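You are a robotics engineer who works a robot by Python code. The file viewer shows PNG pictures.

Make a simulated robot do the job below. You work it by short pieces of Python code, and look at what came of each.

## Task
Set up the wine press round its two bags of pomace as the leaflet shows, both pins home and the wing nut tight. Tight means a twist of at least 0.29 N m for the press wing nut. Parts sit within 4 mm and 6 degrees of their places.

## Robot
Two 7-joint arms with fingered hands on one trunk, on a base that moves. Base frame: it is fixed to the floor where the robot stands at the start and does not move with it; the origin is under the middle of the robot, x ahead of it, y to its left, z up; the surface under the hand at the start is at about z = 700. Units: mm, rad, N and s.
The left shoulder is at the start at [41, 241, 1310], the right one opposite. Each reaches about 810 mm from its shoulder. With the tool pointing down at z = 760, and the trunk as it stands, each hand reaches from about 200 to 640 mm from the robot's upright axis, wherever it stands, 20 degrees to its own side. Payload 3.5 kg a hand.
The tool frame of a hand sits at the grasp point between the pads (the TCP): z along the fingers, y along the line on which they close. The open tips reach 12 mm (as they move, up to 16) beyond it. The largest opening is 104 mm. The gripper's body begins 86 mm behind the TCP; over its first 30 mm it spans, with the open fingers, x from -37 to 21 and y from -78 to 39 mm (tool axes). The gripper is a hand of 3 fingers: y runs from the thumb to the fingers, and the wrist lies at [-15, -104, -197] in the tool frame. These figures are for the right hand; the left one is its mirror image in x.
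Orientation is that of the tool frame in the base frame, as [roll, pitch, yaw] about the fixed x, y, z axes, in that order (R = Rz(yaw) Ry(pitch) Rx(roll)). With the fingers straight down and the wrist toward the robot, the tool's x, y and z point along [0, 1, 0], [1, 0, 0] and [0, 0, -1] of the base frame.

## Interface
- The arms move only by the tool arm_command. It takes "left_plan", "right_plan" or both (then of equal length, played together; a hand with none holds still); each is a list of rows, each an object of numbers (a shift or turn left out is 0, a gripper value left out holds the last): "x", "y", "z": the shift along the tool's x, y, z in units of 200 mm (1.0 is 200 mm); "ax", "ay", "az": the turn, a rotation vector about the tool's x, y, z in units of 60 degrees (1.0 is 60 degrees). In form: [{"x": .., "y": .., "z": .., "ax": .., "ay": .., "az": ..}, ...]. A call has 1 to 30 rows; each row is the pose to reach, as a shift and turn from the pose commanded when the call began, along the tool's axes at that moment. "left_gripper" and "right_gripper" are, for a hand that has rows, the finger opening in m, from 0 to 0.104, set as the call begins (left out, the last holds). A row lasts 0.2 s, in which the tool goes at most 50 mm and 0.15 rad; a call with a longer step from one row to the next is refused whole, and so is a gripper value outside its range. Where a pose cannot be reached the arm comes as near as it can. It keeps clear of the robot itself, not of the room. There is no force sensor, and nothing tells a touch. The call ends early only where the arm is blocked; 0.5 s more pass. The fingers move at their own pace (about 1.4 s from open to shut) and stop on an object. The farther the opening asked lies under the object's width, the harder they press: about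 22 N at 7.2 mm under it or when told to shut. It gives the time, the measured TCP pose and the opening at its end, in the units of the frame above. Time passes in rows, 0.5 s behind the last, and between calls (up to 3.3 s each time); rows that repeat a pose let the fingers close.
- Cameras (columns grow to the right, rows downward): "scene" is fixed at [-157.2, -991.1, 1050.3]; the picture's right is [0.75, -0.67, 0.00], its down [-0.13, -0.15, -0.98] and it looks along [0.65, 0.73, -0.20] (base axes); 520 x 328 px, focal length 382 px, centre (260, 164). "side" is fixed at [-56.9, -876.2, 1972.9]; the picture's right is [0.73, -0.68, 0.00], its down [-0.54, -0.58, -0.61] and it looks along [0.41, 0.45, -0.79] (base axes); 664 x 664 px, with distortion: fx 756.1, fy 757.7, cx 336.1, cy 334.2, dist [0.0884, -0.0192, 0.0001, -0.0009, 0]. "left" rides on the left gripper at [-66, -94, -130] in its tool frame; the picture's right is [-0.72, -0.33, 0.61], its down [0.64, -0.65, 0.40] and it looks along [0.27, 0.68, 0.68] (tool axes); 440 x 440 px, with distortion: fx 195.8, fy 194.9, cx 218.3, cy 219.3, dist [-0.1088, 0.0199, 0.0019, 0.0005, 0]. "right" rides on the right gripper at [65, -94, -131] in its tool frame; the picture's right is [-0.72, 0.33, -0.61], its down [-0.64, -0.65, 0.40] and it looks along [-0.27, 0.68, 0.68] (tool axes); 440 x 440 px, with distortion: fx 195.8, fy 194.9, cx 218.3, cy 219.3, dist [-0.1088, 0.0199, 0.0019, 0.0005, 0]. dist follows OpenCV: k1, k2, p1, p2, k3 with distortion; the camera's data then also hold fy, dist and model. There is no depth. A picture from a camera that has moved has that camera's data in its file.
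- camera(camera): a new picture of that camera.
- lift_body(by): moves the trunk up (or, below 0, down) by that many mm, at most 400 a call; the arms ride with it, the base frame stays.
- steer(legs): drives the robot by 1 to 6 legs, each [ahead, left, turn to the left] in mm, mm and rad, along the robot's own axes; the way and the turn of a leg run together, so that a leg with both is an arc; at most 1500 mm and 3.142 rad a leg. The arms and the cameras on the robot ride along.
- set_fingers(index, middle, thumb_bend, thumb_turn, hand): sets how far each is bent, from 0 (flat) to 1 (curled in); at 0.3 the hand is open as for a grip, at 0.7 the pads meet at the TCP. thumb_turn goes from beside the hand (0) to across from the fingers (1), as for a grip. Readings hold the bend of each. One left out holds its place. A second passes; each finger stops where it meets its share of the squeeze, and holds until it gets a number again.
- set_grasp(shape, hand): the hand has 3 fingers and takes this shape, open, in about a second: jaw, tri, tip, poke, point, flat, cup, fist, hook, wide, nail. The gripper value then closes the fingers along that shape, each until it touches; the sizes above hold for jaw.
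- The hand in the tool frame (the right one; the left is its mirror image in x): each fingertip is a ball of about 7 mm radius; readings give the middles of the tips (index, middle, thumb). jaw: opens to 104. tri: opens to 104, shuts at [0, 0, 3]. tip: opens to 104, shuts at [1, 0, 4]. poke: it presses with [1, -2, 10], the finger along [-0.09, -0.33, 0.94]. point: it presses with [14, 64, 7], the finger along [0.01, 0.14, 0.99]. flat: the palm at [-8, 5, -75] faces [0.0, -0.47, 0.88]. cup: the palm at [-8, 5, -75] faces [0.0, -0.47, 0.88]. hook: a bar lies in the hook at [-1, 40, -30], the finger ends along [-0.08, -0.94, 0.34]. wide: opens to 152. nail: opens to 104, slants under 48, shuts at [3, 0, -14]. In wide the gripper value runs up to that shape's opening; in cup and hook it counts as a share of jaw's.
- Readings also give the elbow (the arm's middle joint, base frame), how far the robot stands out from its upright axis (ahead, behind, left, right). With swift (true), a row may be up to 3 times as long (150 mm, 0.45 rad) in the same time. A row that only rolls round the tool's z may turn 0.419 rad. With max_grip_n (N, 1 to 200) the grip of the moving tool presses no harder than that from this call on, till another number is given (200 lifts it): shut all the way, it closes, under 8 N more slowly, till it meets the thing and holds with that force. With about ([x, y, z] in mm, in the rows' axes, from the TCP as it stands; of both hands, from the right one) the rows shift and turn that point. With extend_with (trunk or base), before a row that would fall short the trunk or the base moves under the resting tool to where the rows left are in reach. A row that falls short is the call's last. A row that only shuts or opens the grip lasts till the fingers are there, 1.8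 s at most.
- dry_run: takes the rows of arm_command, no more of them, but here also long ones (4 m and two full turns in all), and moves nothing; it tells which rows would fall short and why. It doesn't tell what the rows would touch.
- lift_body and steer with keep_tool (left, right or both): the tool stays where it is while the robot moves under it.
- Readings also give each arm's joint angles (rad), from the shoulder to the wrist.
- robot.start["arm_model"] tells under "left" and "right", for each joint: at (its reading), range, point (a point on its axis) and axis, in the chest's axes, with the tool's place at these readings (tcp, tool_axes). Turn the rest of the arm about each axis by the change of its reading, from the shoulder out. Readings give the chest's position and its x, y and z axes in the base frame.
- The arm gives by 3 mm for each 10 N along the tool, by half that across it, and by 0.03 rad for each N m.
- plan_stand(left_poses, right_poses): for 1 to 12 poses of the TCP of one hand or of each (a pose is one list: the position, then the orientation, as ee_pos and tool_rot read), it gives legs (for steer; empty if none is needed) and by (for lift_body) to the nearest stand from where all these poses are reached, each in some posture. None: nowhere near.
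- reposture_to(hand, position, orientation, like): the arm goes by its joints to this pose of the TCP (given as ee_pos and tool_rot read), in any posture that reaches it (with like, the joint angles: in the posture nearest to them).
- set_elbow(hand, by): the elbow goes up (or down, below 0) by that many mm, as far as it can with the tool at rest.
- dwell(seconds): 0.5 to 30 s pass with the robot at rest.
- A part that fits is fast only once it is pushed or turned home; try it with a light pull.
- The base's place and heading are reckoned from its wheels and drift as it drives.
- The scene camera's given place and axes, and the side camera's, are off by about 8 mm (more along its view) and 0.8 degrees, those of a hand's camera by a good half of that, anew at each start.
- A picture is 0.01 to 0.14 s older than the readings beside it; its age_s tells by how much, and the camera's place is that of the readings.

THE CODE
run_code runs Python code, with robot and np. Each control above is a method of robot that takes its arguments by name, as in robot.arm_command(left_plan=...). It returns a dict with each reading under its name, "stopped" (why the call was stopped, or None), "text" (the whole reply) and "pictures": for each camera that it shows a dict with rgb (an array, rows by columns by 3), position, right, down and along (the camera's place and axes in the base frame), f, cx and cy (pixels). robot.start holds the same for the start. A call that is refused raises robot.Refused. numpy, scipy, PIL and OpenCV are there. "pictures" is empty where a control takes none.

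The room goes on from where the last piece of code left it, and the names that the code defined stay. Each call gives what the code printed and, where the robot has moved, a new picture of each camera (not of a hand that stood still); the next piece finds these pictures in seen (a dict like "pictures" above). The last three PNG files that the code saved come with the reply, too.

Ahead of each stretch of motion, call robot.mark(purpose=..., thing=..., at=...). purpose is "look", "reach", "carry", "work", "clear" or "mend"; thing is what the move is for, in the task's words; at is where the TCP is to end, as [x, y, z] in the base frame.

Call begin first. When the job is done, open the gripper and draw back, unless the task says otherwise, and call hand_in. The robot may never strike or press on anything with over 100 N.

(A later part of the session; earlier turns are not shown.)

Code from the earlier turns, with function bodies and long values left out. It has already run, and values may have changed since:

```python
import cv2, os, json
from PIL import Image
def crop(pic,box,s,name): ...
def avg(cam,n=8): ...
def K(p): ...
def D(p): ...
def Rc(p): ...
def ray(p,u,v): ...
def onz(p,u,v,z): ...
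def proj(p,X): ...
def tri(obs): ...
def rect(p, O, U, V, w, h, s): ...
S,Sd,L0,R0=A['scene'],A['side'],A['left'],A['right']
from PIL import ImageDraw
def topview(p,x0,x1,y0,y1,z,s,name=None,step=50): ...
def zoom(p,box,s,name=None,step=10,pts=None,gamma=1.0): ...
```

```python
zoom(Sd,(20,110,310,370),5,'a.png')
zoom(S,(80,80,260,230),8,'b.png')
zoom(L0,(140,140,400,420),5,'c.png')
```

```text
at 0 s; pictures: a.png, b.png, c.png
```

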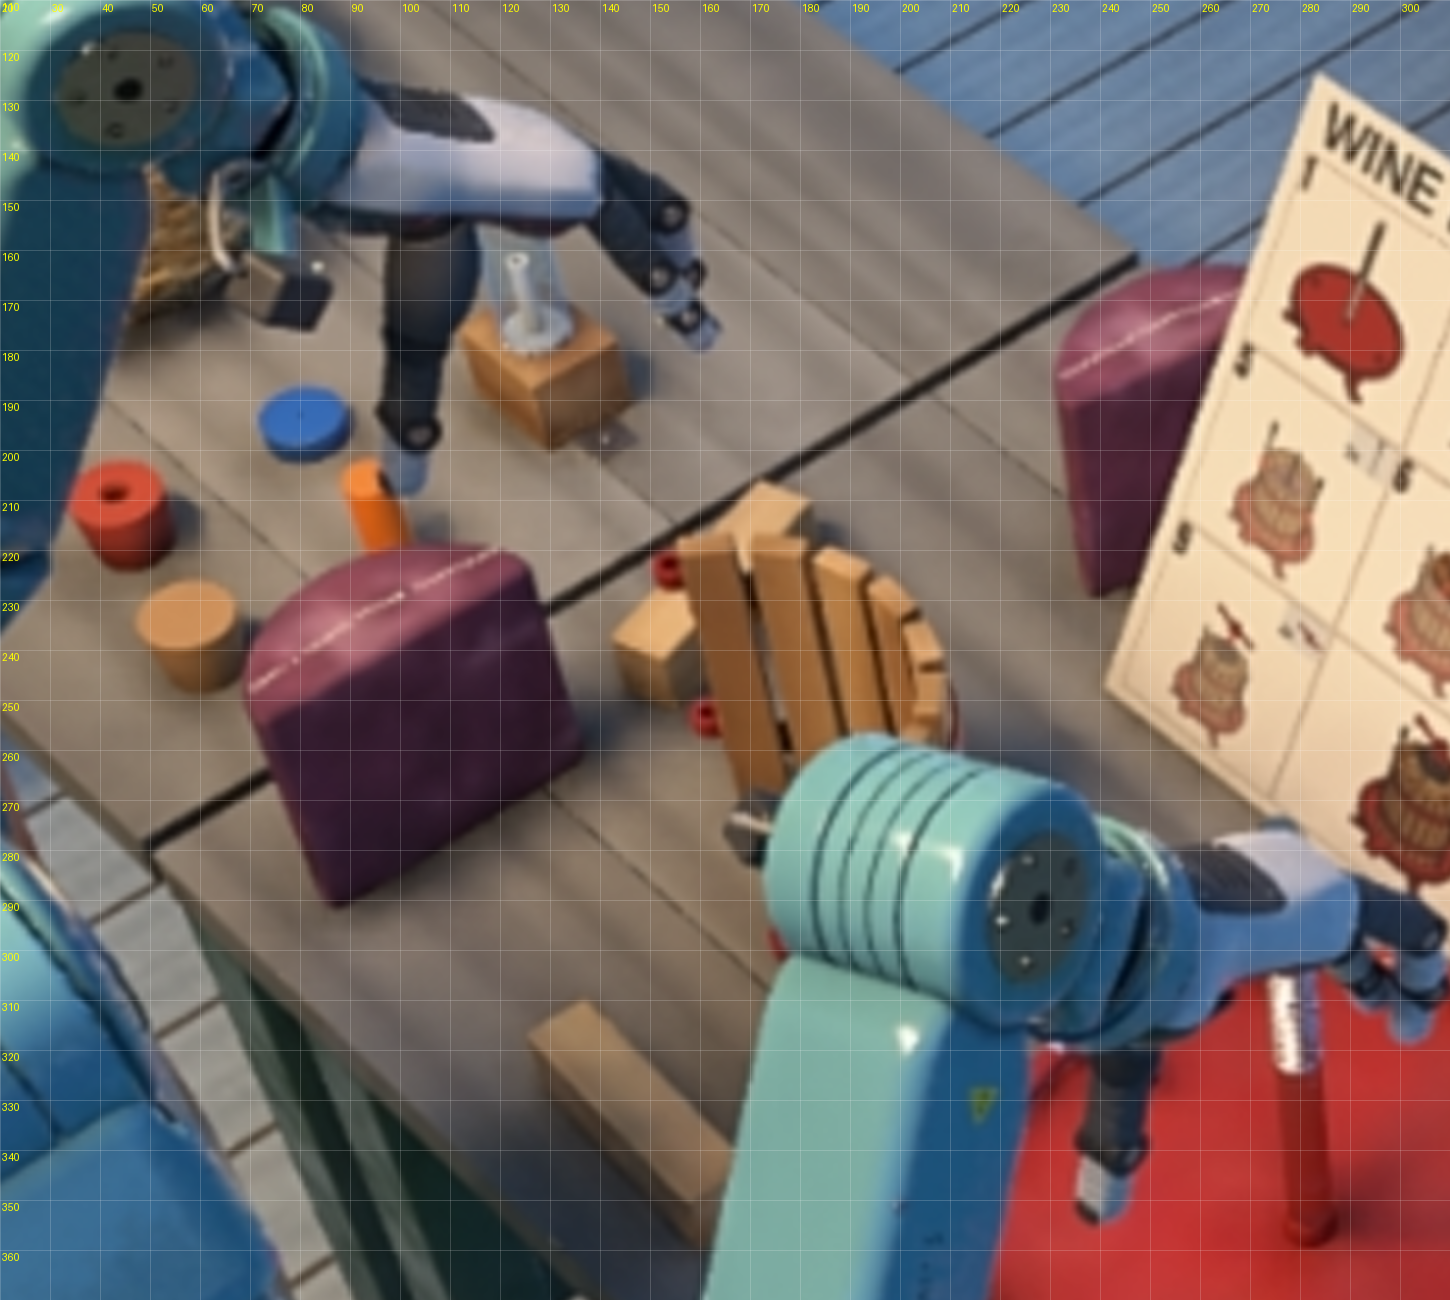

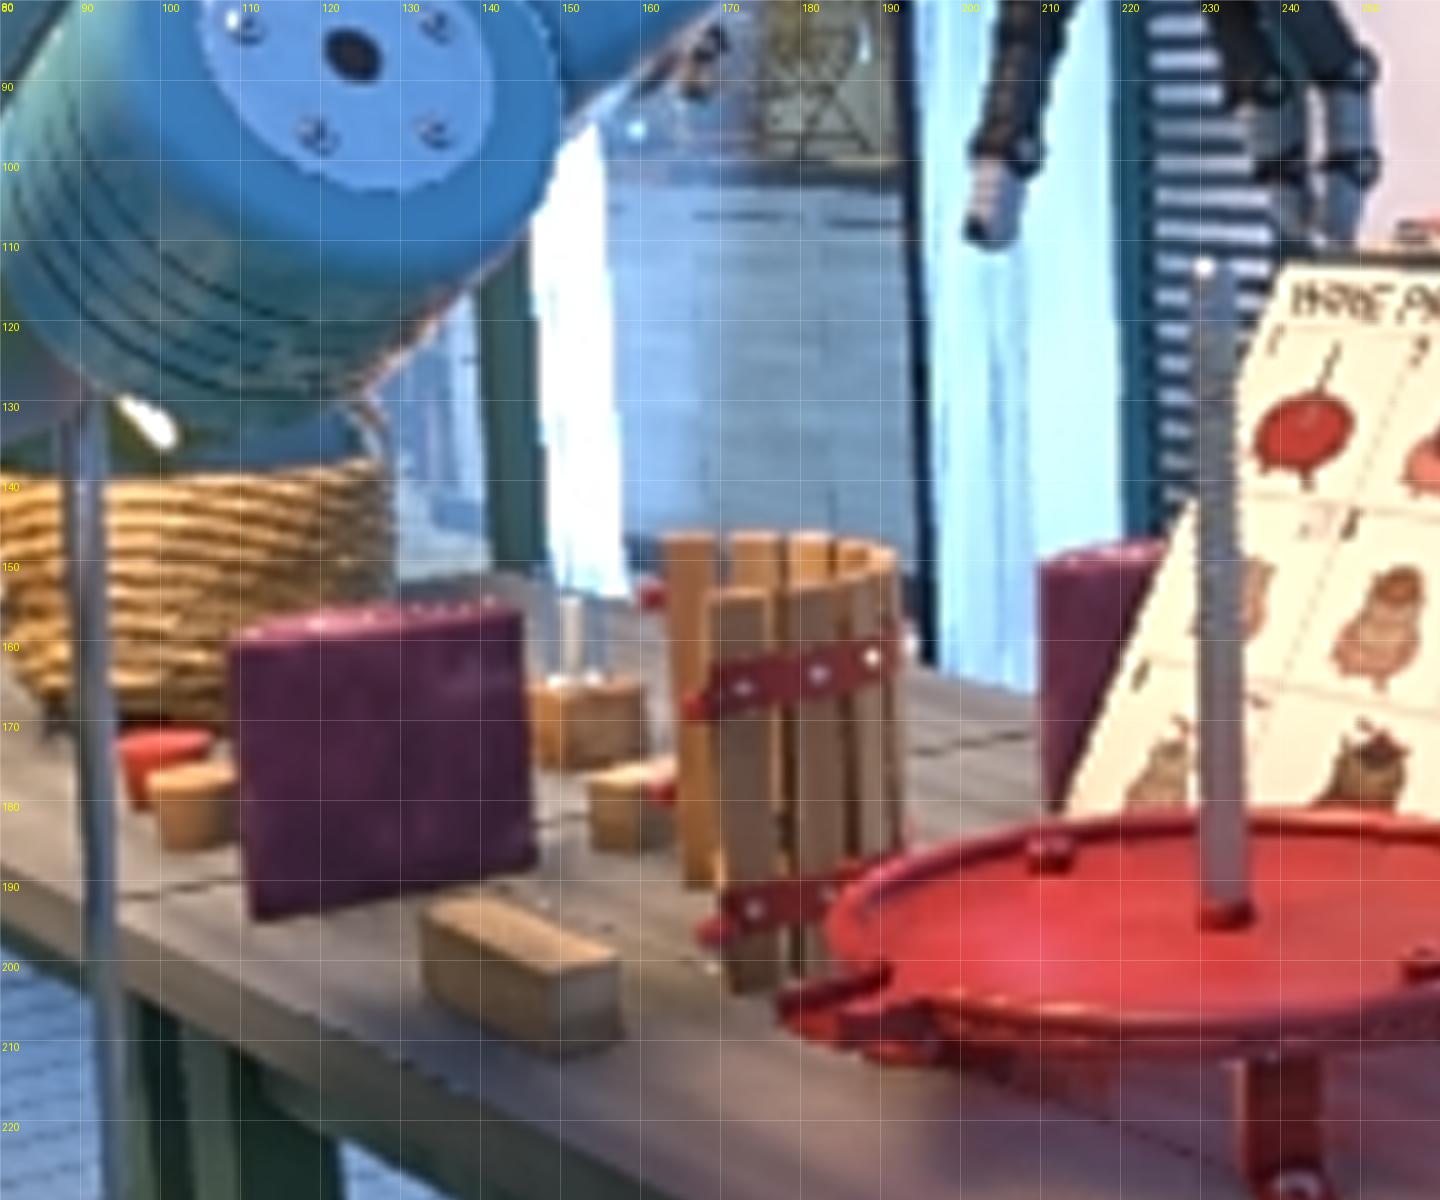

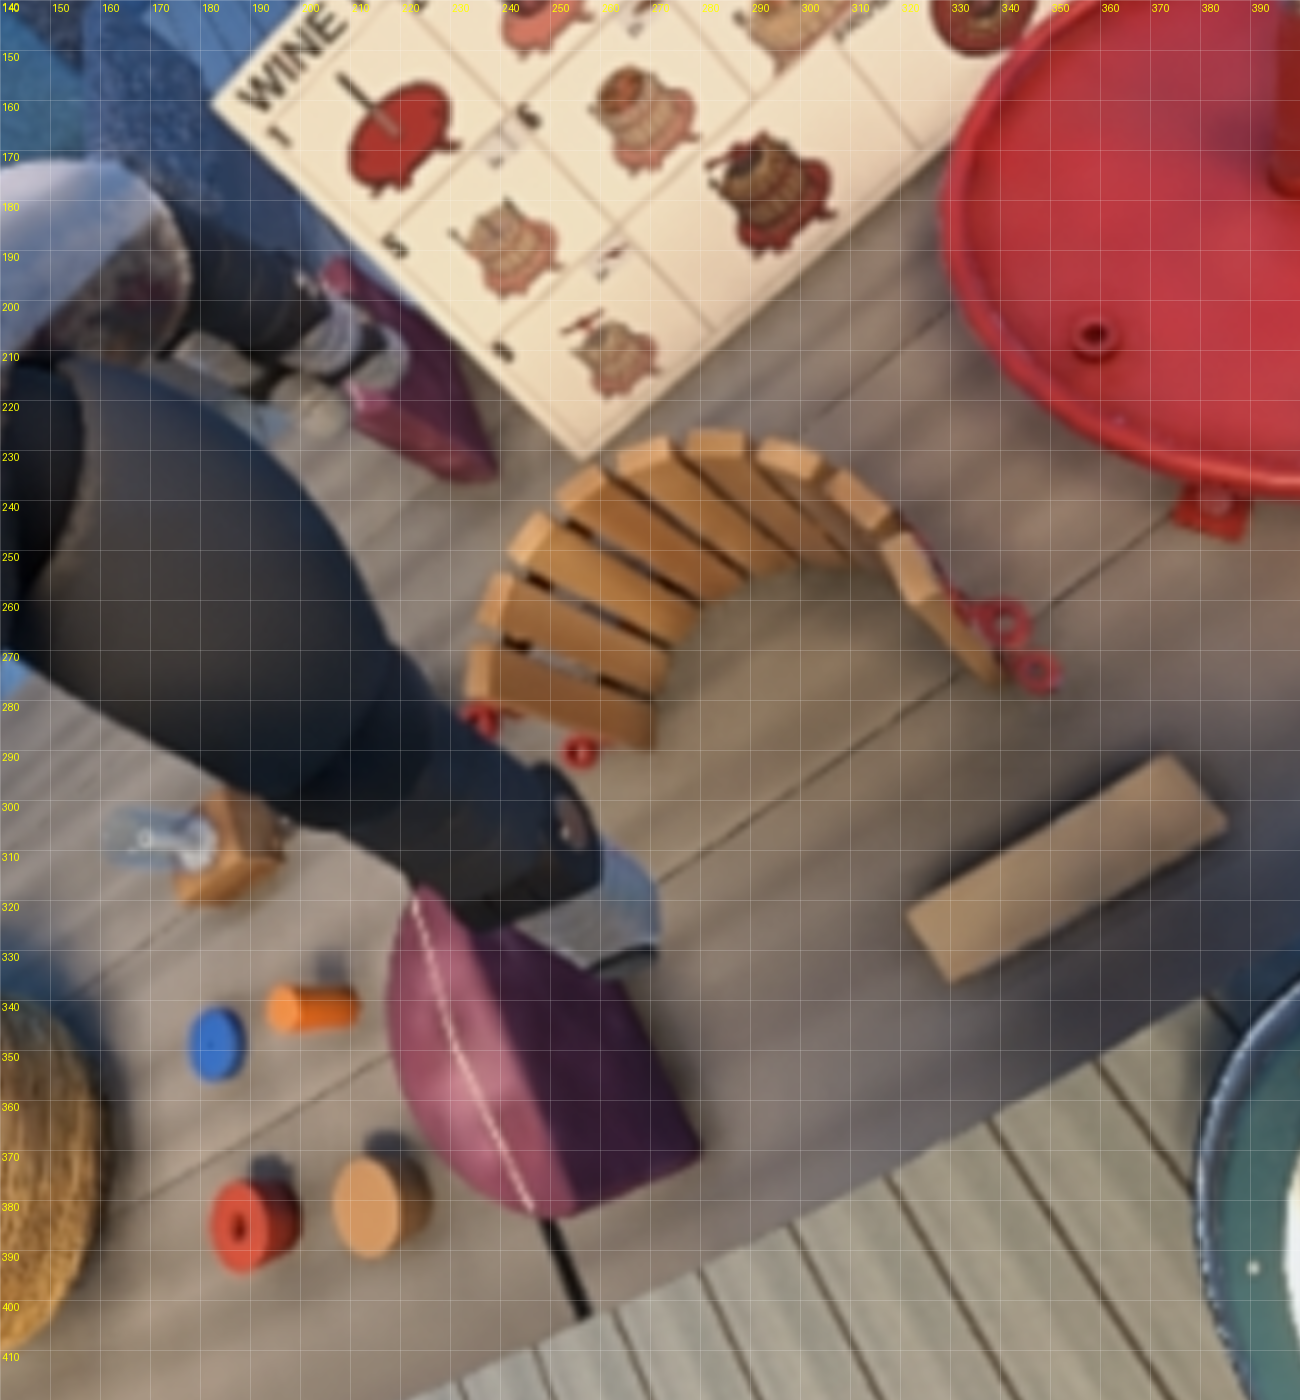

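```python
zoom(R0,(0,0,270,200),5,'a.png')
zoom(R0,(200,260,340,440),7,'b.png')
zoom(Sd,(230,115,450,360),5,'c.png')
```

```text
at 0 s; pictures: a.png, b.png, c.png
```

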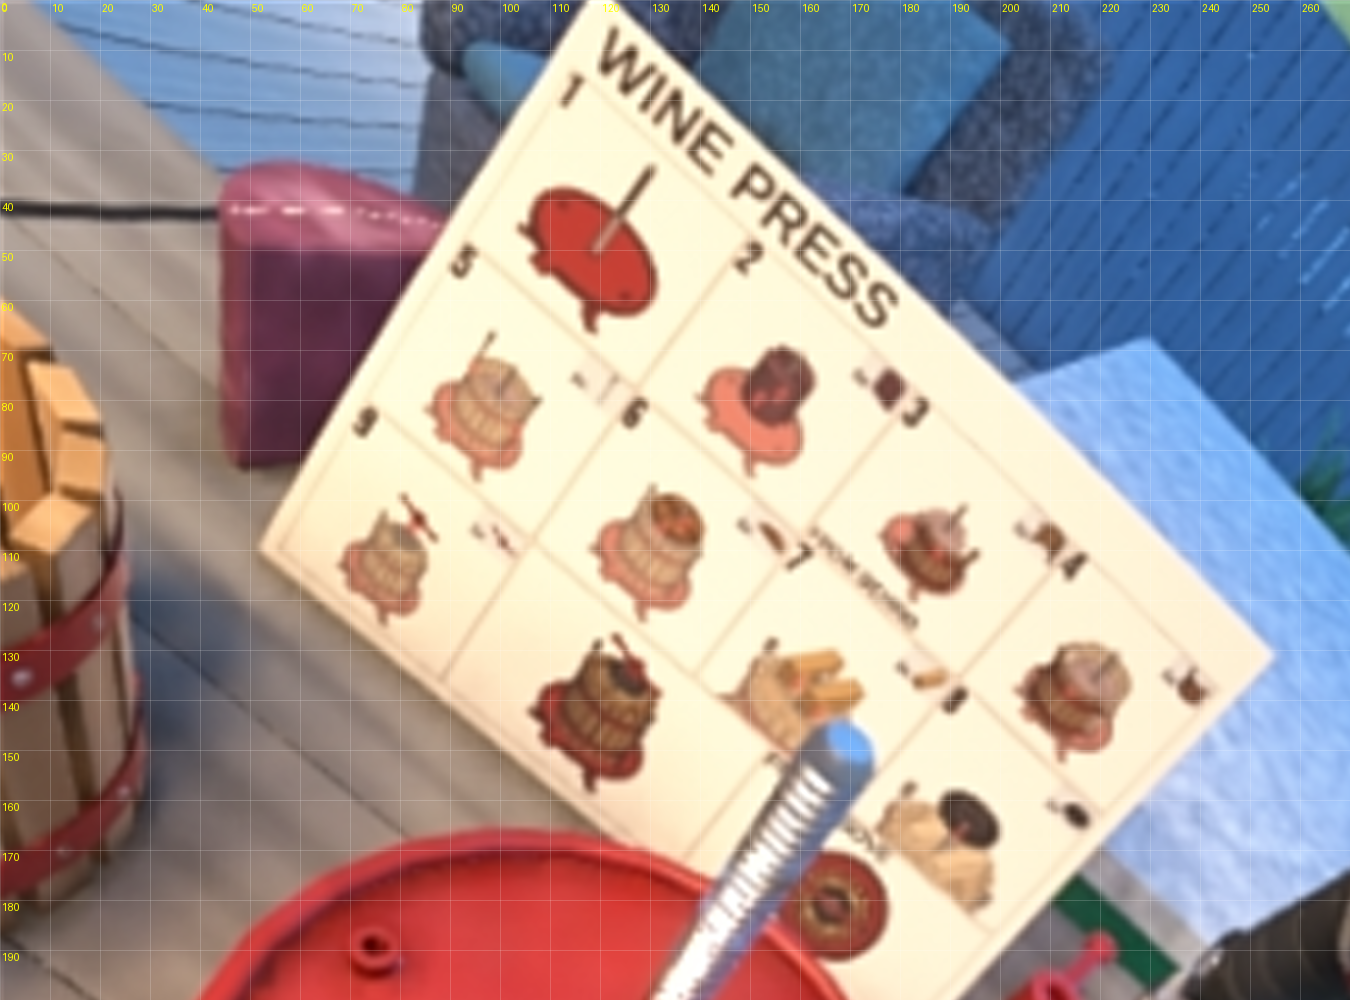

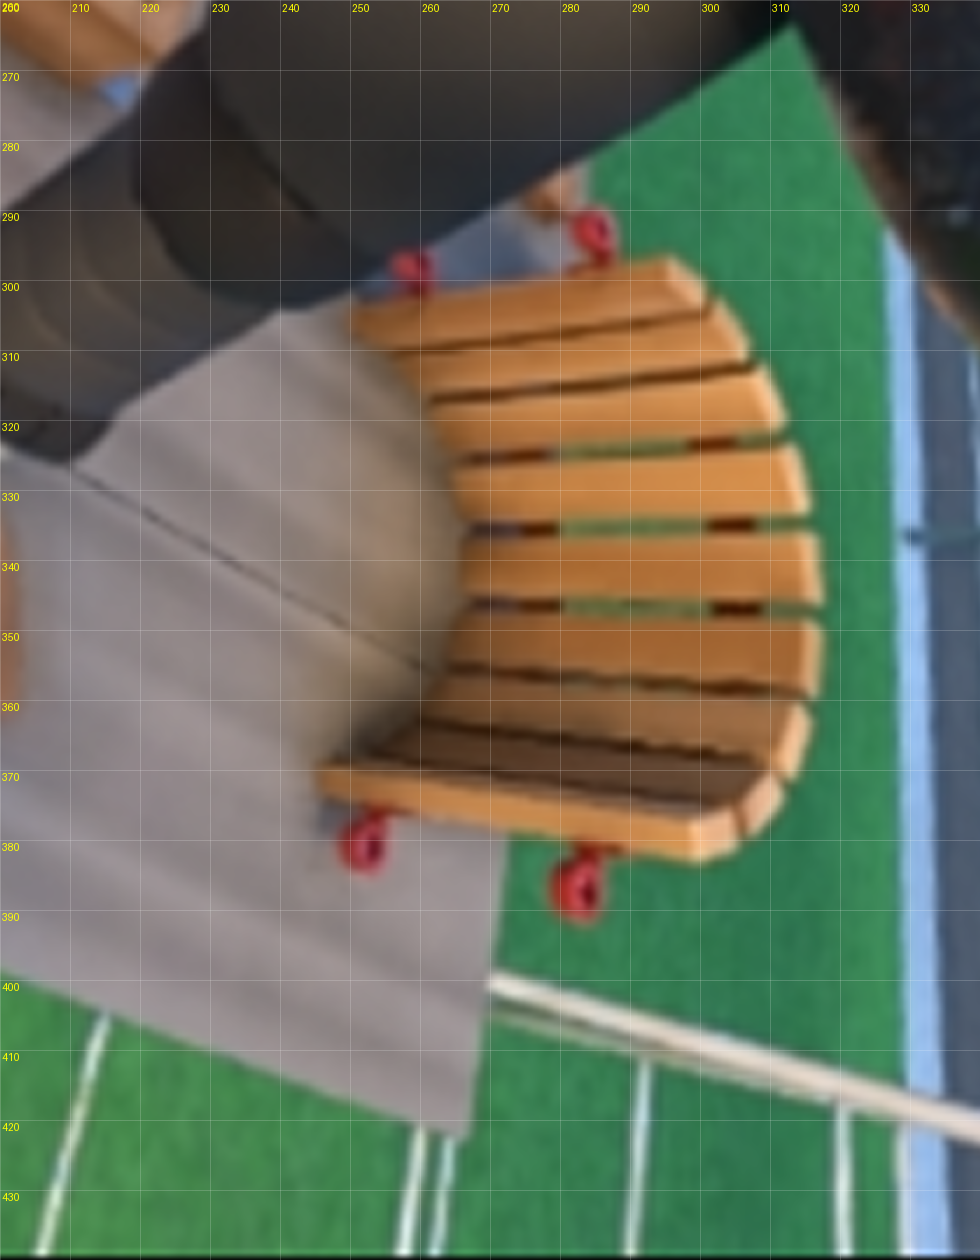

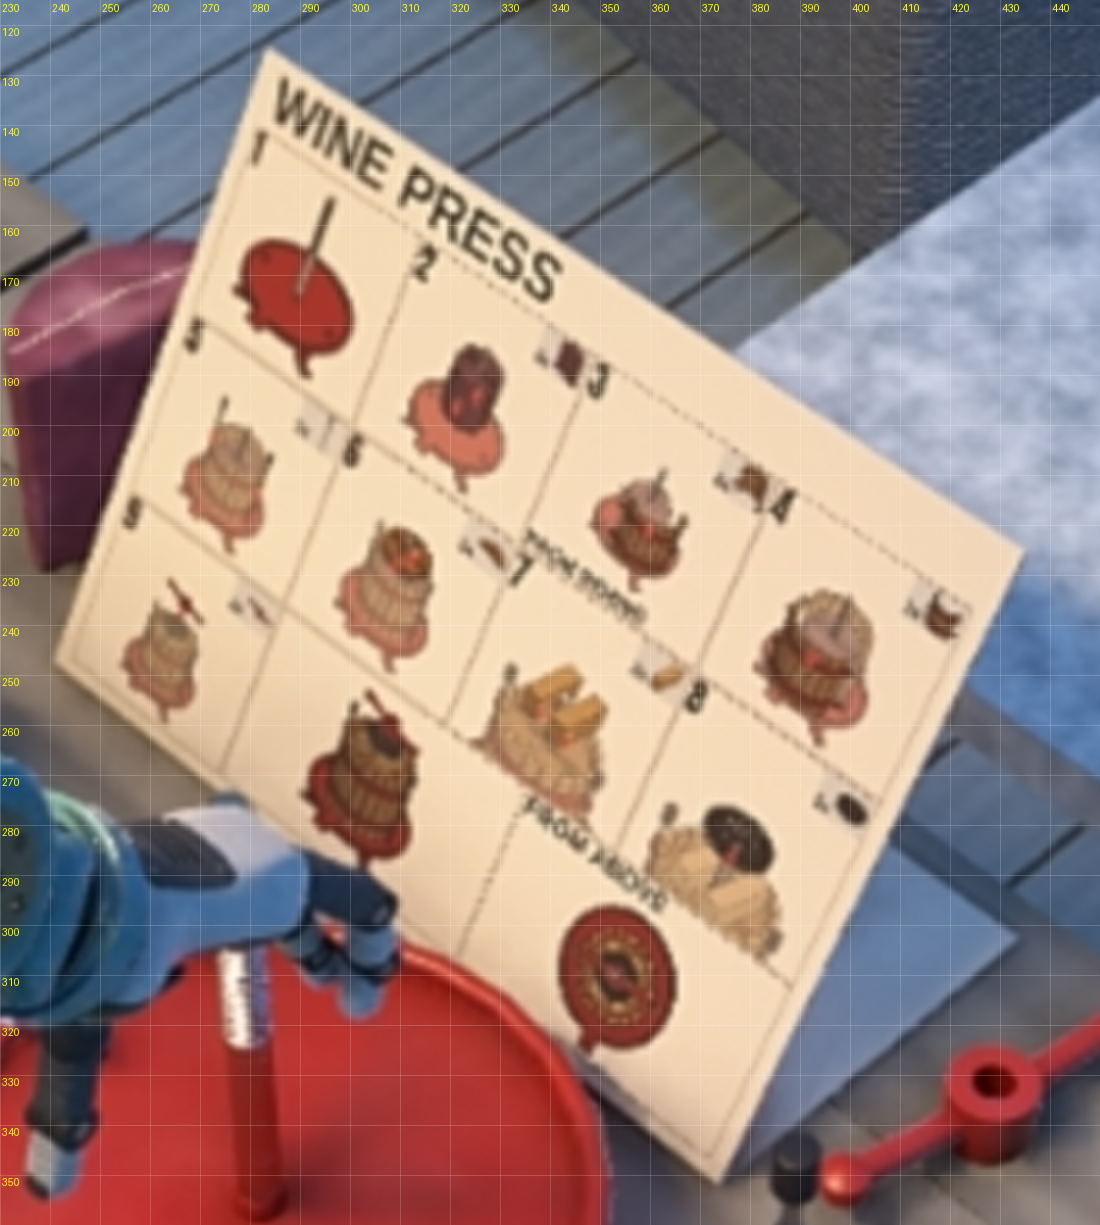

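```python
from scipy.spatial.transform import Rotation as Rot
from scipy.optimize import least_squares
def Rm(rpy): return Rot.from_euler('xyz',rpy).as_matrix()
def Rv(v): return Rot.from_rotvec(v).as_matrix()
st=robot.start
VIEWS={}
def addview(name,p,cam,rd=None,stand=0):
    v=dict(p=p,cam=cam,stand=stand)
    if cam in('left','right'):
        v['tp']=np.array(rd[cam+'_ee_pos'],float); v['tR']=Rm(rd[cam+'_tool_rot']); v['base']=np.array(rd['robot x, y, heading'],float)
    VIEWS[name]=v
addview('S',S,'scene');addview('Sd',Sd,'side');addview('L0',L0,'left',st);addview('R0',R0,'right',st)
OBS={}
def ob(view,**k):
    for n,uv in k.items(): OBS.setdefault(n,{})[view]=uv
ob('R0',tip=(169.5,148.3),sockL=(74.7,189.2),sockR=(162,253.8),BR=(179.5,213.2),hub=(211.3,198.7),ballN=(197.8,213.7),ballF=(220,189.7),ph1=(206.8,247.5),ph2=(220.8,258.3),fa=(166.2,181.3),p1L=(143.3,332.2),p1R=(202,363),i8=(215.3,163),d8=(193.8,163.7),sb=(119.2,225),TR=(255,131.2),BL=(51.6,109.6),i2=(177.8,77.6),s1=(130.4,33.6),eRnu=(283.7,386.9),eRnl=(253,381),eRfu=(285.3,292.9))
ob('L0',tip=(406,66.4),sockL=(359.1,206.9),TR=(301.8,36.4),BL=(256.4,232.2),fa=(336.7,139.6),i8=(328,84.7),d8=(325.8,107.8),hub=(354.4,100),ballN=(372.9,112.7),ph1=(433.1,95.1),i2=(246.4,115.3),sb=(400,175.6),b1fl=(321.3,322.9),b1fr=(373.8,290.7),b1nr=(385.8,304.4),b1nl=(330.2,336.9),TL=(182,160.6),s1=(208.4,155.4),blue=(182.2,349),red=(187.8,385.6),cork=(213.2,381.6),orange=(196.6,341.6),eLll=(256.2,290.2),eLlu=(236.2,283.6),eLru=(341.2,264.8),eLrl=(347.4,274.4),air=(169.2,307.6),g1n=(280.6,371.4))
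ob('S',tip=(231.6,112.5),sockL=(211.2,185.5),sockR=(258.2,199.6),TL=(240.5,113),TR=(329.9,118.5),fa=(282.5,188.2),d8=(296.9,164.8),hub=(333.8,196.5),ballF=(351.5,194.8),ph1=(307.1,202.5),ph2=(321.6,206.9),p1L=(234.8,237.8),p1R=(281,257.5),k1=(265.6,234.4),sb=(233.2,194),bolt=(241.9,228.4),h1=(307.2,155.4),h2=(321,158.2),i2=(273.5,125.5),s1=(247.1,123.4),hnr=(324,210.2),hnrb=(323.6,232.4),hnl=(297,203.2),hfr=(332.4,207.5),eRnu=(348.2,225.4),eRnl=(347.1,274.8),k2=(432.6,225.8),p2R=(457.2,247.9),tfr=(503.2,234.5),b1nl=(132.5,193.5),b1fl=(140.9,192.1),b1fr=(157.4,199.4),b1nr=(148.9,201.5),cork=(104,176.6),red=(100.6,172.5),air=(151.2,155),g1n=(111.5,195.1),g1f=(147.5,188.2),eLru=(166.9,167.9),eLrl=(169,196),eLlu=(161.2,154),eLll=(162.5,178.4),thR0=(204,108.2))
ob('Sd',sockR=(318.4,383.4),sb=(282,355),BR=(373.6,352),fa=(353.4,310.4),hub=(428.8,331.2),ballN=(398.8,351),ballF=(457.6,316.8),ph1=(385.2,387.2),ph2=(404.6,403.4),h1=(389.4,344.4),h2=(407.2,363.4),p1L=(290,462.2),p1R=(346.6,517.4),k1=(328.8,473.6),bolt=(297.4,421.8),hnr=(406.2,414.8),hnrb=(403.8,430.6),hnl=(371.8,387),hfr=(419.2,404),thR0=(240.8,349.6),eRnu=(420,550),eRnl=(414.6,571.4),eRfu=(480.6,448),k2=(540.2,448.6),p2R=(557.8,493.2),tfr=(634.4,436.6),blue=(80.4,193),red=(42.8,208.8),cork=(57.2,232.6),orange=(92.2,205.6),air=(123.4,162.4),b1nl=(125.6,317.4),b1fl=(137,310),b1nr=(158,350.6),eLlu=(154.4,223.4),eLll=(161.6,253),g1n=(87,291.6),g1f=(137.2,261.4),thL0=(101,204.4),TL=(283.6,124.2),BL=(240.6,247.2),TR=(435.2,225),i2=(343.8,187.8),s1=(296.4,154.8),i8=(400.2,276.8),d8=(377.8,283))
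KNOWN={'thR0':(np.array(st['right_ee_pos'])+Rm(st['right_tool_rot'])@np.array(st['right_fingertips'][2]),1.5),'thL0':(np.array(st['left_ee_pos'])+Rm(st['left_tool_rot'])@np.array(st['left_fingertips'][2]),1.5)}
SAMEZ=[['sockL','sockR'],['ph1','ph2','hnr','hnl','hfr'],['h1','h2'],['p1L','p1R','p2R'],['k1','k2'],['b1fl','b1fr','b1nr','b1nl'],['tfr','hnrb'],['TL','TR'],['BL','BR'],['ballN','ballF'],['eRnu','eRfu'],['eLlu','eLru'],['eLll','eLrl']]
SAMEXY=[['tip','sb'],['eRnu','eRnl'],['eLlu','eLll'],['eLru','eLrl']]
CAMS=['scene','side','left','right']
CAL={c:np.zeros(6) for c in CAMS}; ODO={0:np.zeros(3)}; PTS={}; VN={}
def odoT(stand,base,o=None):
    o=ODO.get(stand,np.zeros(3)) if o is None else o
    Rz=Rv([0,0,o[2]]); c=np.array([base[0],base[1],0.])
    return Rz, c-Rz@c+np.array([o[0],o[1],0])
def fixview(v,cal=None,o=None,vn=None):
    p=dict(v['p']); c=CAL[v['cam']] if cal is None else cal
    R=Rc(p).T; pos=np.array(p['position'],float)
    pos=pos+R@c[:3]; R=R@Rv(c[3:])
    if 'tp' in v:
        if vn is not None:
            Q=Rv(vn[3:]); pos=v['tp']+Q@(pos-v['tp'])+vn[:3]; R=Q@R
        Rz,t=odoT(v['stand'],v['base'],o); pos=Rz@pos+t; R=Rz@R
    p['position']=pos;p['right'],p['down'],p['along']=R.T
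    return p
def V(name): return fixview(VIEWS[name],vn=VN.get(name))
ODOSIG={}
def BA(verbose=True,pix=0.5):
    names=[n for n in OBS if len(OBS[n])>=2 or n in KNOWN]
    for n in names:
        if n not in PTS: PTS[n]=KNOWN[n][0].copy() if n in KNOWN else tri([(V(v),*uv) for v,uv in OBS[n].items()])[0]
    stands=sorted({v['stand'] for v in VIEWS.values()}-{0})
    hv=[k for k,v in VIEWS.items() if 'tp' in v and any(k in OBS[n] for n in names)]
    x0=np.concatenate([CAL[c] for c in CAMS]+[ODO.get(s,np.zeros(3)) for s in stands]+[VN.get(k,np.zeros(6)) for k in hv]+[PTS[n] for n in names])
    io=24; iv=io+3*len(stands); ip=iv+6*len(hv)
    idx={n:i for i,n in enumerate(names)}
    byv={k:[(idx[n],OBS[n][k]) for n in names if k in OBS[n]] for k in VIEWS}
    def f(x,det=False):
        X=x[ip:].reshape(-1,3); r=[];dd=[]
        for k,l in byv.items():
            if not l: continue
            v=VIEWS[k]; ci=CAMS.index(v['cam'])
            o=np.zeros(3) if v['stand']==0 else x[io+3*stands.index(v['stand']):][:3]
            vn=x[iv+6*hv.index(k):][:6] if k in hv else None
            p=fixview(v,x[6*ci:6*ci+6],o,vn)
            e=proj(p,X[[i for i,_ in l]])-np.array([u for _,u in l])
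            r.append(e.ravel()/pix); dd+=[(k,names[i],q.round(1)) for (i,_),q in zip(l,e)]
        if det: return dd
        for i,c in enumerate(CAMS):
            s=1 if i<2 else .55
            r.append(x[6*i:6*i+6]/(s*np.array([5,5,9,.009,.009,.009])))
        for i,s in enumerate(stands): r.append(x[io+3*i:][:3]/np.array(ODOSIG.get(s,[15,15,.02])))
        for i,k in enumerate(hv): r.append(x[iv+6*i:][:6]/np.array([.4,.4,.4,.0012,.0012,.0012]))
        for n,(q,s) in KNOWN.items():
            if n in idx: r.append((X[idx[n]]-q)/s)
        for g in SAMEZ:
            g=[idx[n] for n in g if n in idx]
            if len(g)>1: r.append((X[g,2]-X[g,2].mean())/.4)
        for g in SAMEXY:
            g=[idx[n] for n in g if n in idx]
            if len(g)>1: r.append((X[g,:2]-X[g,:2].mean(0)).ravel()/.4)
        return np.concatenate(r)
    sc=np.ones(len(x0))
    for i in range(4): sc[6*i+3:6*i+6]=.002
    for i in range(len(stands)): sc[io+3*i+2]=.002
    for i in range(len(hv)): sc[iv+6*i+3:iv+6*i+6]=.002
    s=least_squares(f,x0,x_scale=sc,loss='soft_l1',f_scale=2.,max_nfev=25); x=s.x
    for i,c in enumerate(CAMS): CAL[c]=x[6*i:6*i+6]
    for i,q in enumerate(stands): ODO[q]=x[io+3*i:][:3]
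    for i,k in enumerate(hv): VN[k]=x[iv+6*i:][:6]
    for n in names: PTS[n]=x[ip+3*idx[n]:][:3]
    dd=f(x,True)
    print('rms px',np.sqrt(np.mean([(e**2).mean() for _,_,e in dd])).round(2),'big:',[(k,n,e.tolist()) for k,n,e in dd if abs(e).max()>1.2])
    if verbose:
        for c in CAMS: print(c,CAL[c][:3].round(1),np.degrees(CAL[c][3:]).round(2))
        for q in stands: print('odo',q,ODO[q].round(4))
np.set_printoptions(suppress=True,precision=3,linewidth=160)
BA()
for n,X in PTS.items(): print(n,X.round(1))
```

```text
rms px 0.37 big: [('S', 'eLru', [0.3, -2.2]), ('S', 'eLrl', [-0.1, -2.0]), ('Sd', 'orange', [0.3, -1.6]), ('L0', 'eLlu', [-0.6, 1.3]), ('R0', 'eRfu', [-2.1, -1.1])]
scene [ 1.3 -4.7 -5.8] [0.12 0.42 0.49]
side [ 0.5 -8.7  8. ] [-0.06  0.86 -0.01]
left [-5.  -0.1 -0.6] [-0.32 -0.32  0.19]
right [1.6 3.  4.8] [-0.17 -0.07 -0.13]
tip [ 483.3 -169.4  991.9]
sockL [480.3 -66.2 769.2]
sockR [ 486.1 -273.2  769.2]
BR [ 650.8 -261.8  705.4]
hub [ 757.  -314.9  732.5]
ballN [ 680.7 -303.5  723.2]
ballF [ 836.  -325.6  723.2]
ph1 [ 578.9 -361.5  759.5]
ph2 [ 579.5 -411.1  759.5]
fa [ 673.6 -176.8  746.2]
p1L [ 353.  -339.1  718.8]
p1R [ 355.1 -488.4  719.1]
i8 [ 737.6 -238.7  853.3]
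d8 [ 715.9 -200.2  819.7]
sb [ 483.3 -169.6  760.3]
TR [ 802.3 -256.   963.4]
BL [636.9 156.2 705.4]
i2 [773.7 -36.8 929.1]
s1 [770.1 103.5 928.1]
eRnu [ 368.2 -636.8  825.7]
eRnl [ 368.2 -637.1  734. ]
eRfu [ 573.5 -587.9  826.3]
b1fl [348.6 138.1 733.5]
b1fr [347.5  22.3 733.5]
b1nr [319.4  22.2 733.5]
b1nl [320.4 138.  733.5]
TL [787.7 162.7 963.3]
blue [469.9 563.2 696.1]
red [364.  532.4 732.6]
cork [346.6 442.8 733.8]
orange [436.4 420.1 780.3]
eLll [479.1 231.2 738.4]
eLlu [479.3 231.1 827.7]
eLru [394.9  39.5 827.3]
eLrl [395.2  39.4 738.1]
air [564.6 488.8 784.1]
g1n [308.3 277.9 703. ]
k1 [ 382.1 -413.6  740.4]
bolt [ 424.4 -279.4  706.3]
h1 [ 584.1 -355.2  885.2]
h2 [ 577.4 -405.6  885.2]
hnr [ 563.2 -431.   759.5]
hnrb [ 564.2 -430.7  700.3]
hnl [ 559.7 -343.8  759.4]
hfr [ 598.  -431.1  759.4]
k2 [ 700.8 -639.8  740.4]
p2R [ 664.3 -711.1  719. ]
tfr [ 877.5 -737.4  700.1]
g1f [439.6 280.4 702.2]
thR0 [ 331.5 -264.6 1013.5]
thL0 [ 335.   113.7 1054.5]
at 0 s; pictures: none, as the robot has not moved
```

```python
def side_by_side(ims,name,horizontal=True):
    if horizontal:
        W=sum(i.width for i in ims)+5*(len(ims)-1);H=max(i.height for i in ims)
    else:
        W=max(i.width for i in ims);H=sum(i.height for i in ims)+5*(len(ims)-1)
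    o=Image.new('RGB',(W,H)); x=0
    for i in ims:
        o.paste(i,(x,0) if horizontal else (0,x)); x+=(i.width if horizontal else i.height)+5
    o.save(name); return o
print('bag1 top near',tri([(V('Sd'),73.5,254.5),(V('S'),109,160.8),(V('L0'),253.5,381)]))
print('bag1 top far',tri([(V('Sd'),126.5,226),(V('S'),145.5,157)]))
print('seam1',tri([(V('Sd'),69.8,248.3),(V('L0'),246.5,382)]),tri([(V('Sd'),120,219.5),(V('L0'),222.5,319)]))
print('seam2',tri([(V('Sd'),232,185.5),(V('R0'),46,42)]))
print('bag2 bottom',tri([(V('Sd'),239,229.5),(V('R0'),49,93.5),(V('L0'),239.5,234)]))
print('bag2 top near',tri([(V('Sd'),234,190.5),(V('R0'),49,49.5),(V('S'),210,150.8)]))
print('stave R',tri([(V('Sd'),430.8,529.8),(V('S'),355.8,202.6),(V('R0'),298.5,377.5)]))
print('stave L',tri([(V('Sd'),155.5,218.3),(V('S'),163,147),(V('L0'),237.5,279)]))
side_by_side([topview(V('Sd'),280,480,240,380,820,4.5,step=10),topview(V('L0'),280,480,240,380,820,4.5,step=10)],'a.png')
side_by_side([topview(V('Sd'),640,840,170,310,820,4.5,step=10),topview(V('R0'),640,840,170,310,820,4.5,step=10)],'b.png')
side_by_side([topview(V('Sd'),340,600,-730,-560,850,4,step=10),topview(V('L0'),360,560,10,260,850,4,step=10)],'c.png')
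```

```text
bag1 top near (array([310.003, 277.674, 820.831]), [2.1, 1.5, 1.2])
bag1 top far (array([436.78 , 274.067, 818.921]), [0.4, 0.4])
seam1 (array([313.321, 291.457, 824.132]), [0.1, 0.1]) (array([434.625, 294.15 , 824.31 ]), [0.5, 0.5])
seam2 (array([679.98 , 222.945, 820.099]), [0.3, 0.3])
bag2 bottom (array([673.611, 206.154, 702.22 ]), [1.8, 0.8, 1.9])
bag2 top near (array([669.056, 204.002, 822.045]), [2.3, 2.8, 1.9])
stave R (array([ 390.823, -634.003,  860.109]), [0.2, 0.3, 0.4])
stave L (array([473.545, 209.067, 859.155]), [3.5, 1.1, 2.7])
at 0 s; pictures: a.png, b.png, c.png
```

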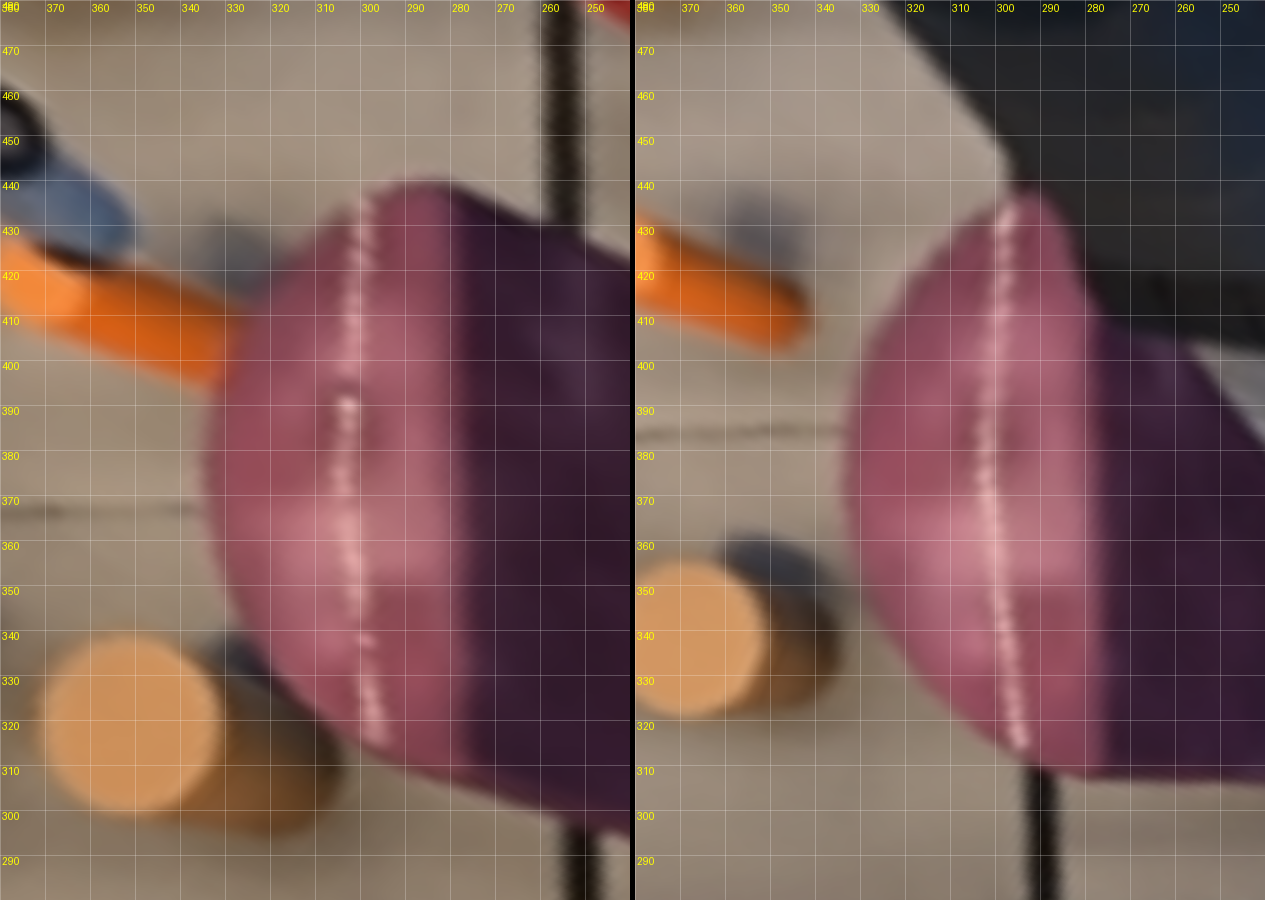

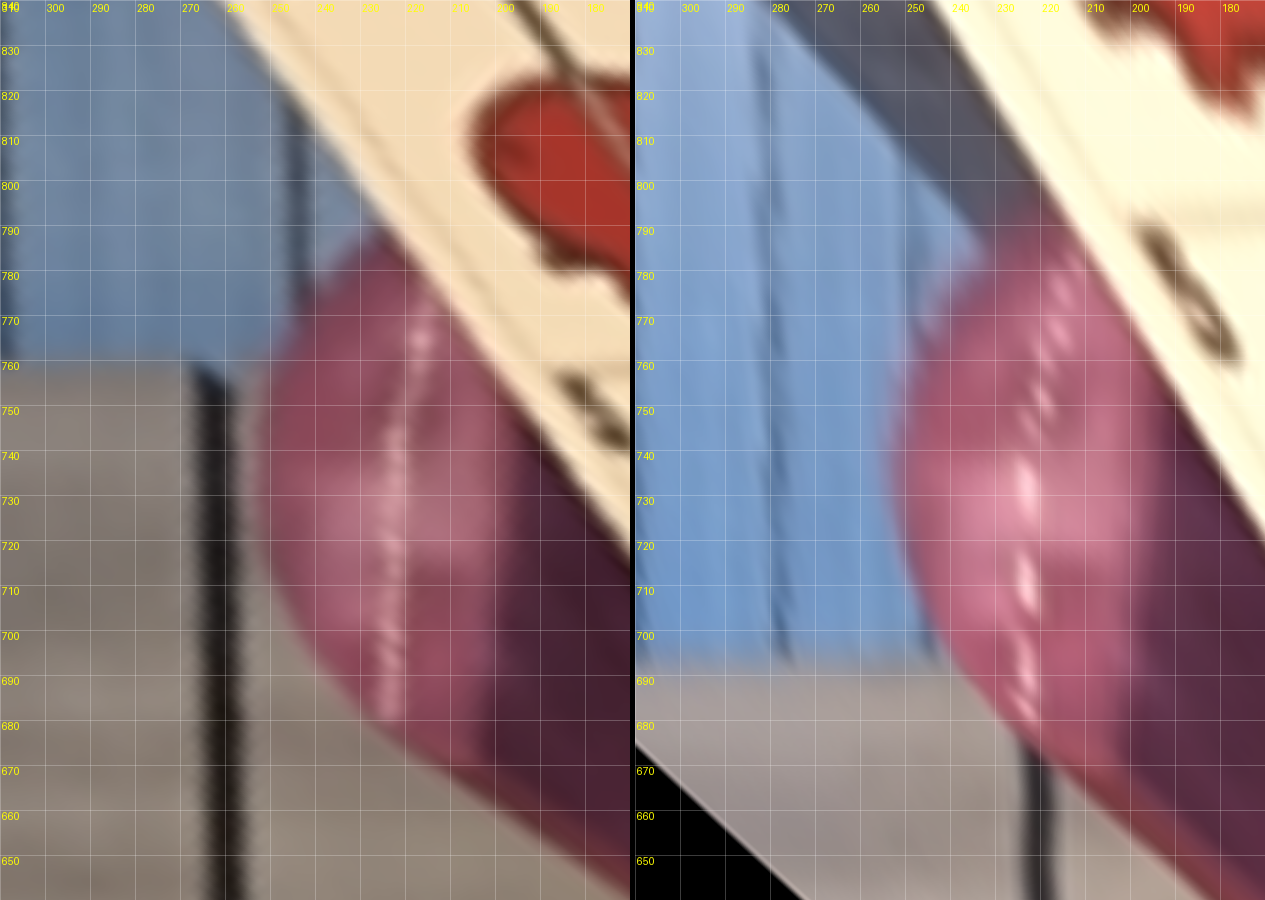

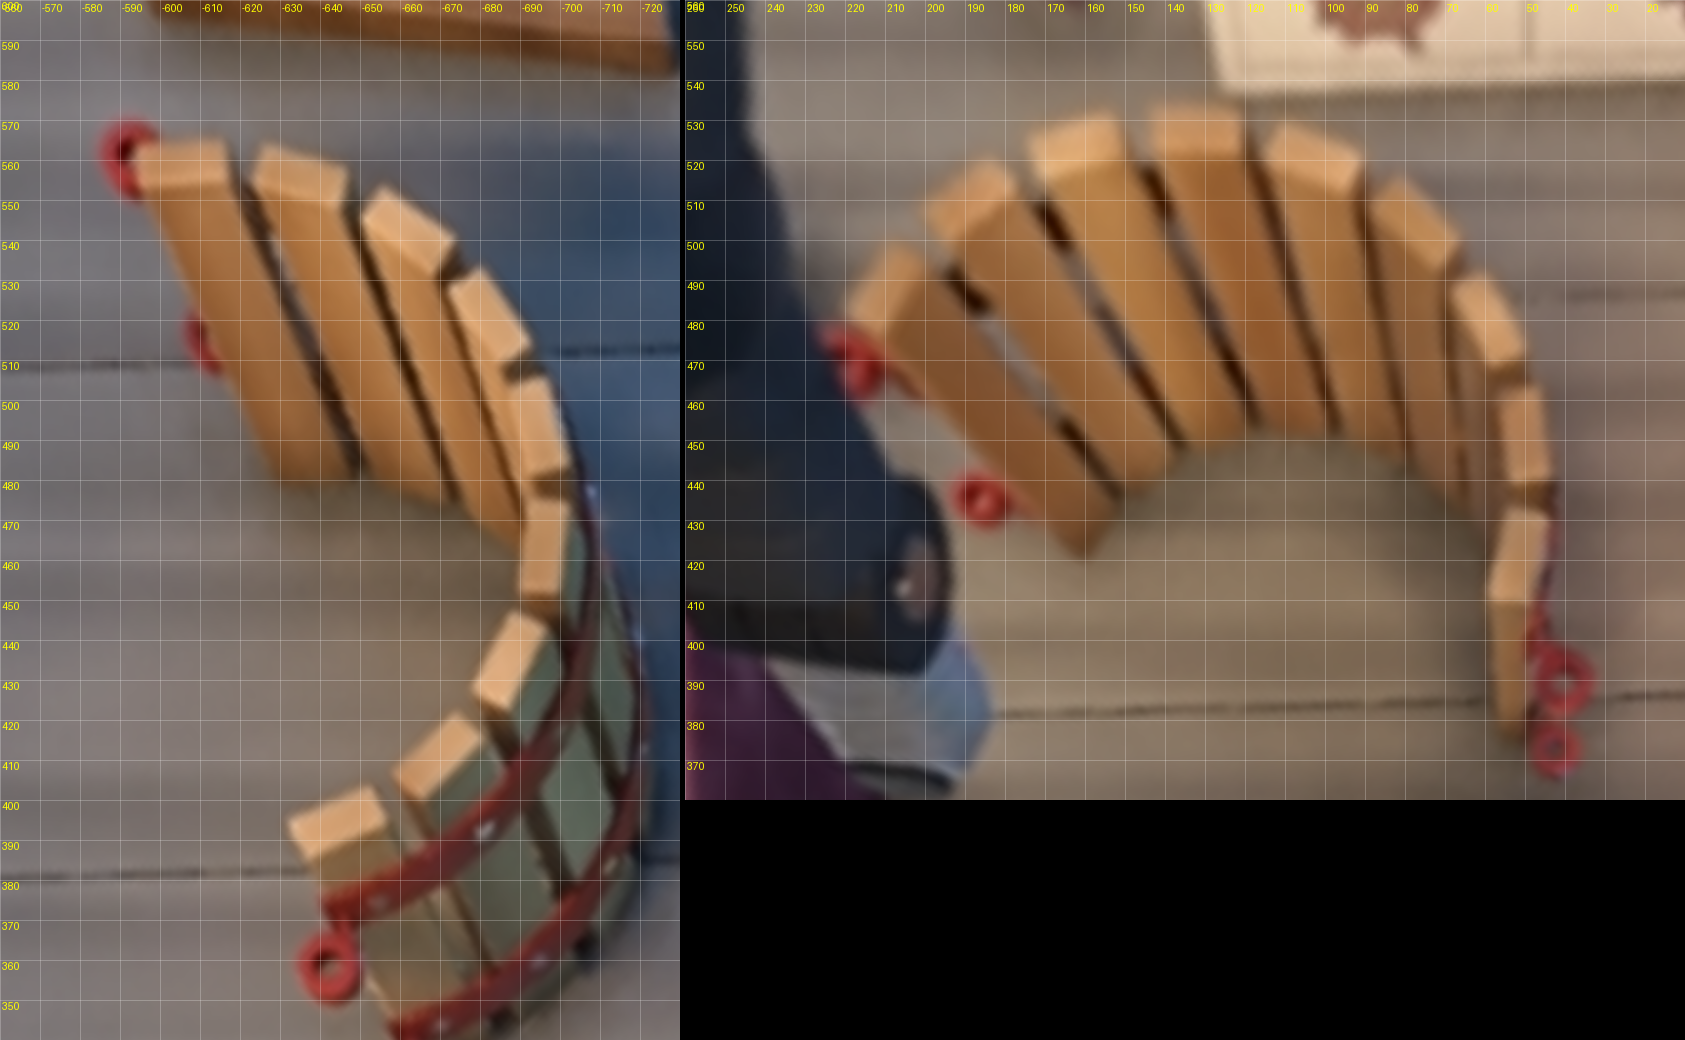

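```python
def re_z(view,xy,z0,z1):
    p=V(view); uv=proj(p,[xy[0],xy[1],z0])[0]; return onz(p,uv[0],uv[1],z1)
sR=[(182,163),(301,176),(408,222),(489,316),(538,425),(546,549),(511,661),(438,756),(337,816)]
sR=np.array([re_z('Sd',(600-b/4,-560-a/4),850,860) for a,b in sR])
sL=[(885,291),(971,198),(1076,148),(1197,128),(1314,157),(1416,222),(1490,317),(1524,434),(1519,555)]
sL=np.array([re_z('L0',(560-b/4,260-(a-685)/4),850,860) for a,b in sL])
def fitbasket(s):
    def f(x):
        a=x[3]+(np.arange(9)-4)*x[4]
        return (np.stack([x[0]+x[2]*np.cos(a),x[1]+x[2]*np.sin(a)],1)-s[:,:2]).ravel()
    c=(s[0]+s[-1])/2; d=s[4]-c
    r=least_squares(f,[c[0],c[1],85,np.arctan2(d[1],d[0]),-.34]); print(r.x[:3].round(1),np.degrees(r.x[3:]).round(2),np.abs(r.fun).max().round(1)); return r.x
fR=fitbasket(sR); fL=fitbasket(sL)
def circ(c,r,z,a0=0,a1=2*np.pi,n=40):
    a=np.linspace(a0,a1,n); return np.stack([c[0]+r*np.cos(a),c[1]+r*np.sin(a),np.full(n,z)],1)
def overlay(p,box,s,lines,name=None,step=0,gamma=1.0):
    im=zoom(p,box,s,step=step,gamma=gamma); d=ImageDraw.Draw(im,'RGBA')
    for l in lines:
        col=(0,255,0,200)
        if isinstance(l,tuple): l,col=l
        uv=(proj(p,l)-np.array(box[:2]))*s
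        if len(uv)==1: d.ellipse([uv[0,0]-2,uv[0,1]-2,uv[0,0]+2,uv[0,1]+2],fill=col)
        else: d.line([tuple(q) for q in uv],fill=col,width=1)
    if name: im.save(name)
    return im
def eyes(f,zs,rr=104.5):
    out=[]
    for sg in(1,-1):
        c=f[:2]+rr*np.array([np.cos(f[3]+sg*np.pi/2),np.sin(f[3]+sg*np.pi/2)])
        for z in zs: out.append(circ(c,9,z))
    return out
side_by_side([overlay(V('S'),(152,140,200,210),14,eyes(fL,[734,826])+[circ(fL,93,860,fL[3]-1.5,fL[3]+1.5)]),overlay(V('S'),(335,178,400,295),9,eyes(fR,[734,826])+[circ(fR,93,860,fR[3]-1.5,fR[3]+1.5)])],'a.png')
side_by_side([zoom(V('S'),(152,140,200,210),14,step=0,gamma=.7),zoom(V('S'),(335,178,400,295),9,step=0,gamma=.7)],'b.png')
side_by_side([overlay(V('Sd'),(140,205,190,270),12,eyes(fL,[734,826])),overlay(V('L0'),(225,250,360,300),7,eyes(fL,[734,826]))],'c.png')
```

```text
[ 469.5 -614.    84.6] [-76.74 -20.26] 1.4
[436.6 133.8  84.4] [-22.75 -20.04] 0.7
at 0 s; pictures: a.png, b.png, c.png
```

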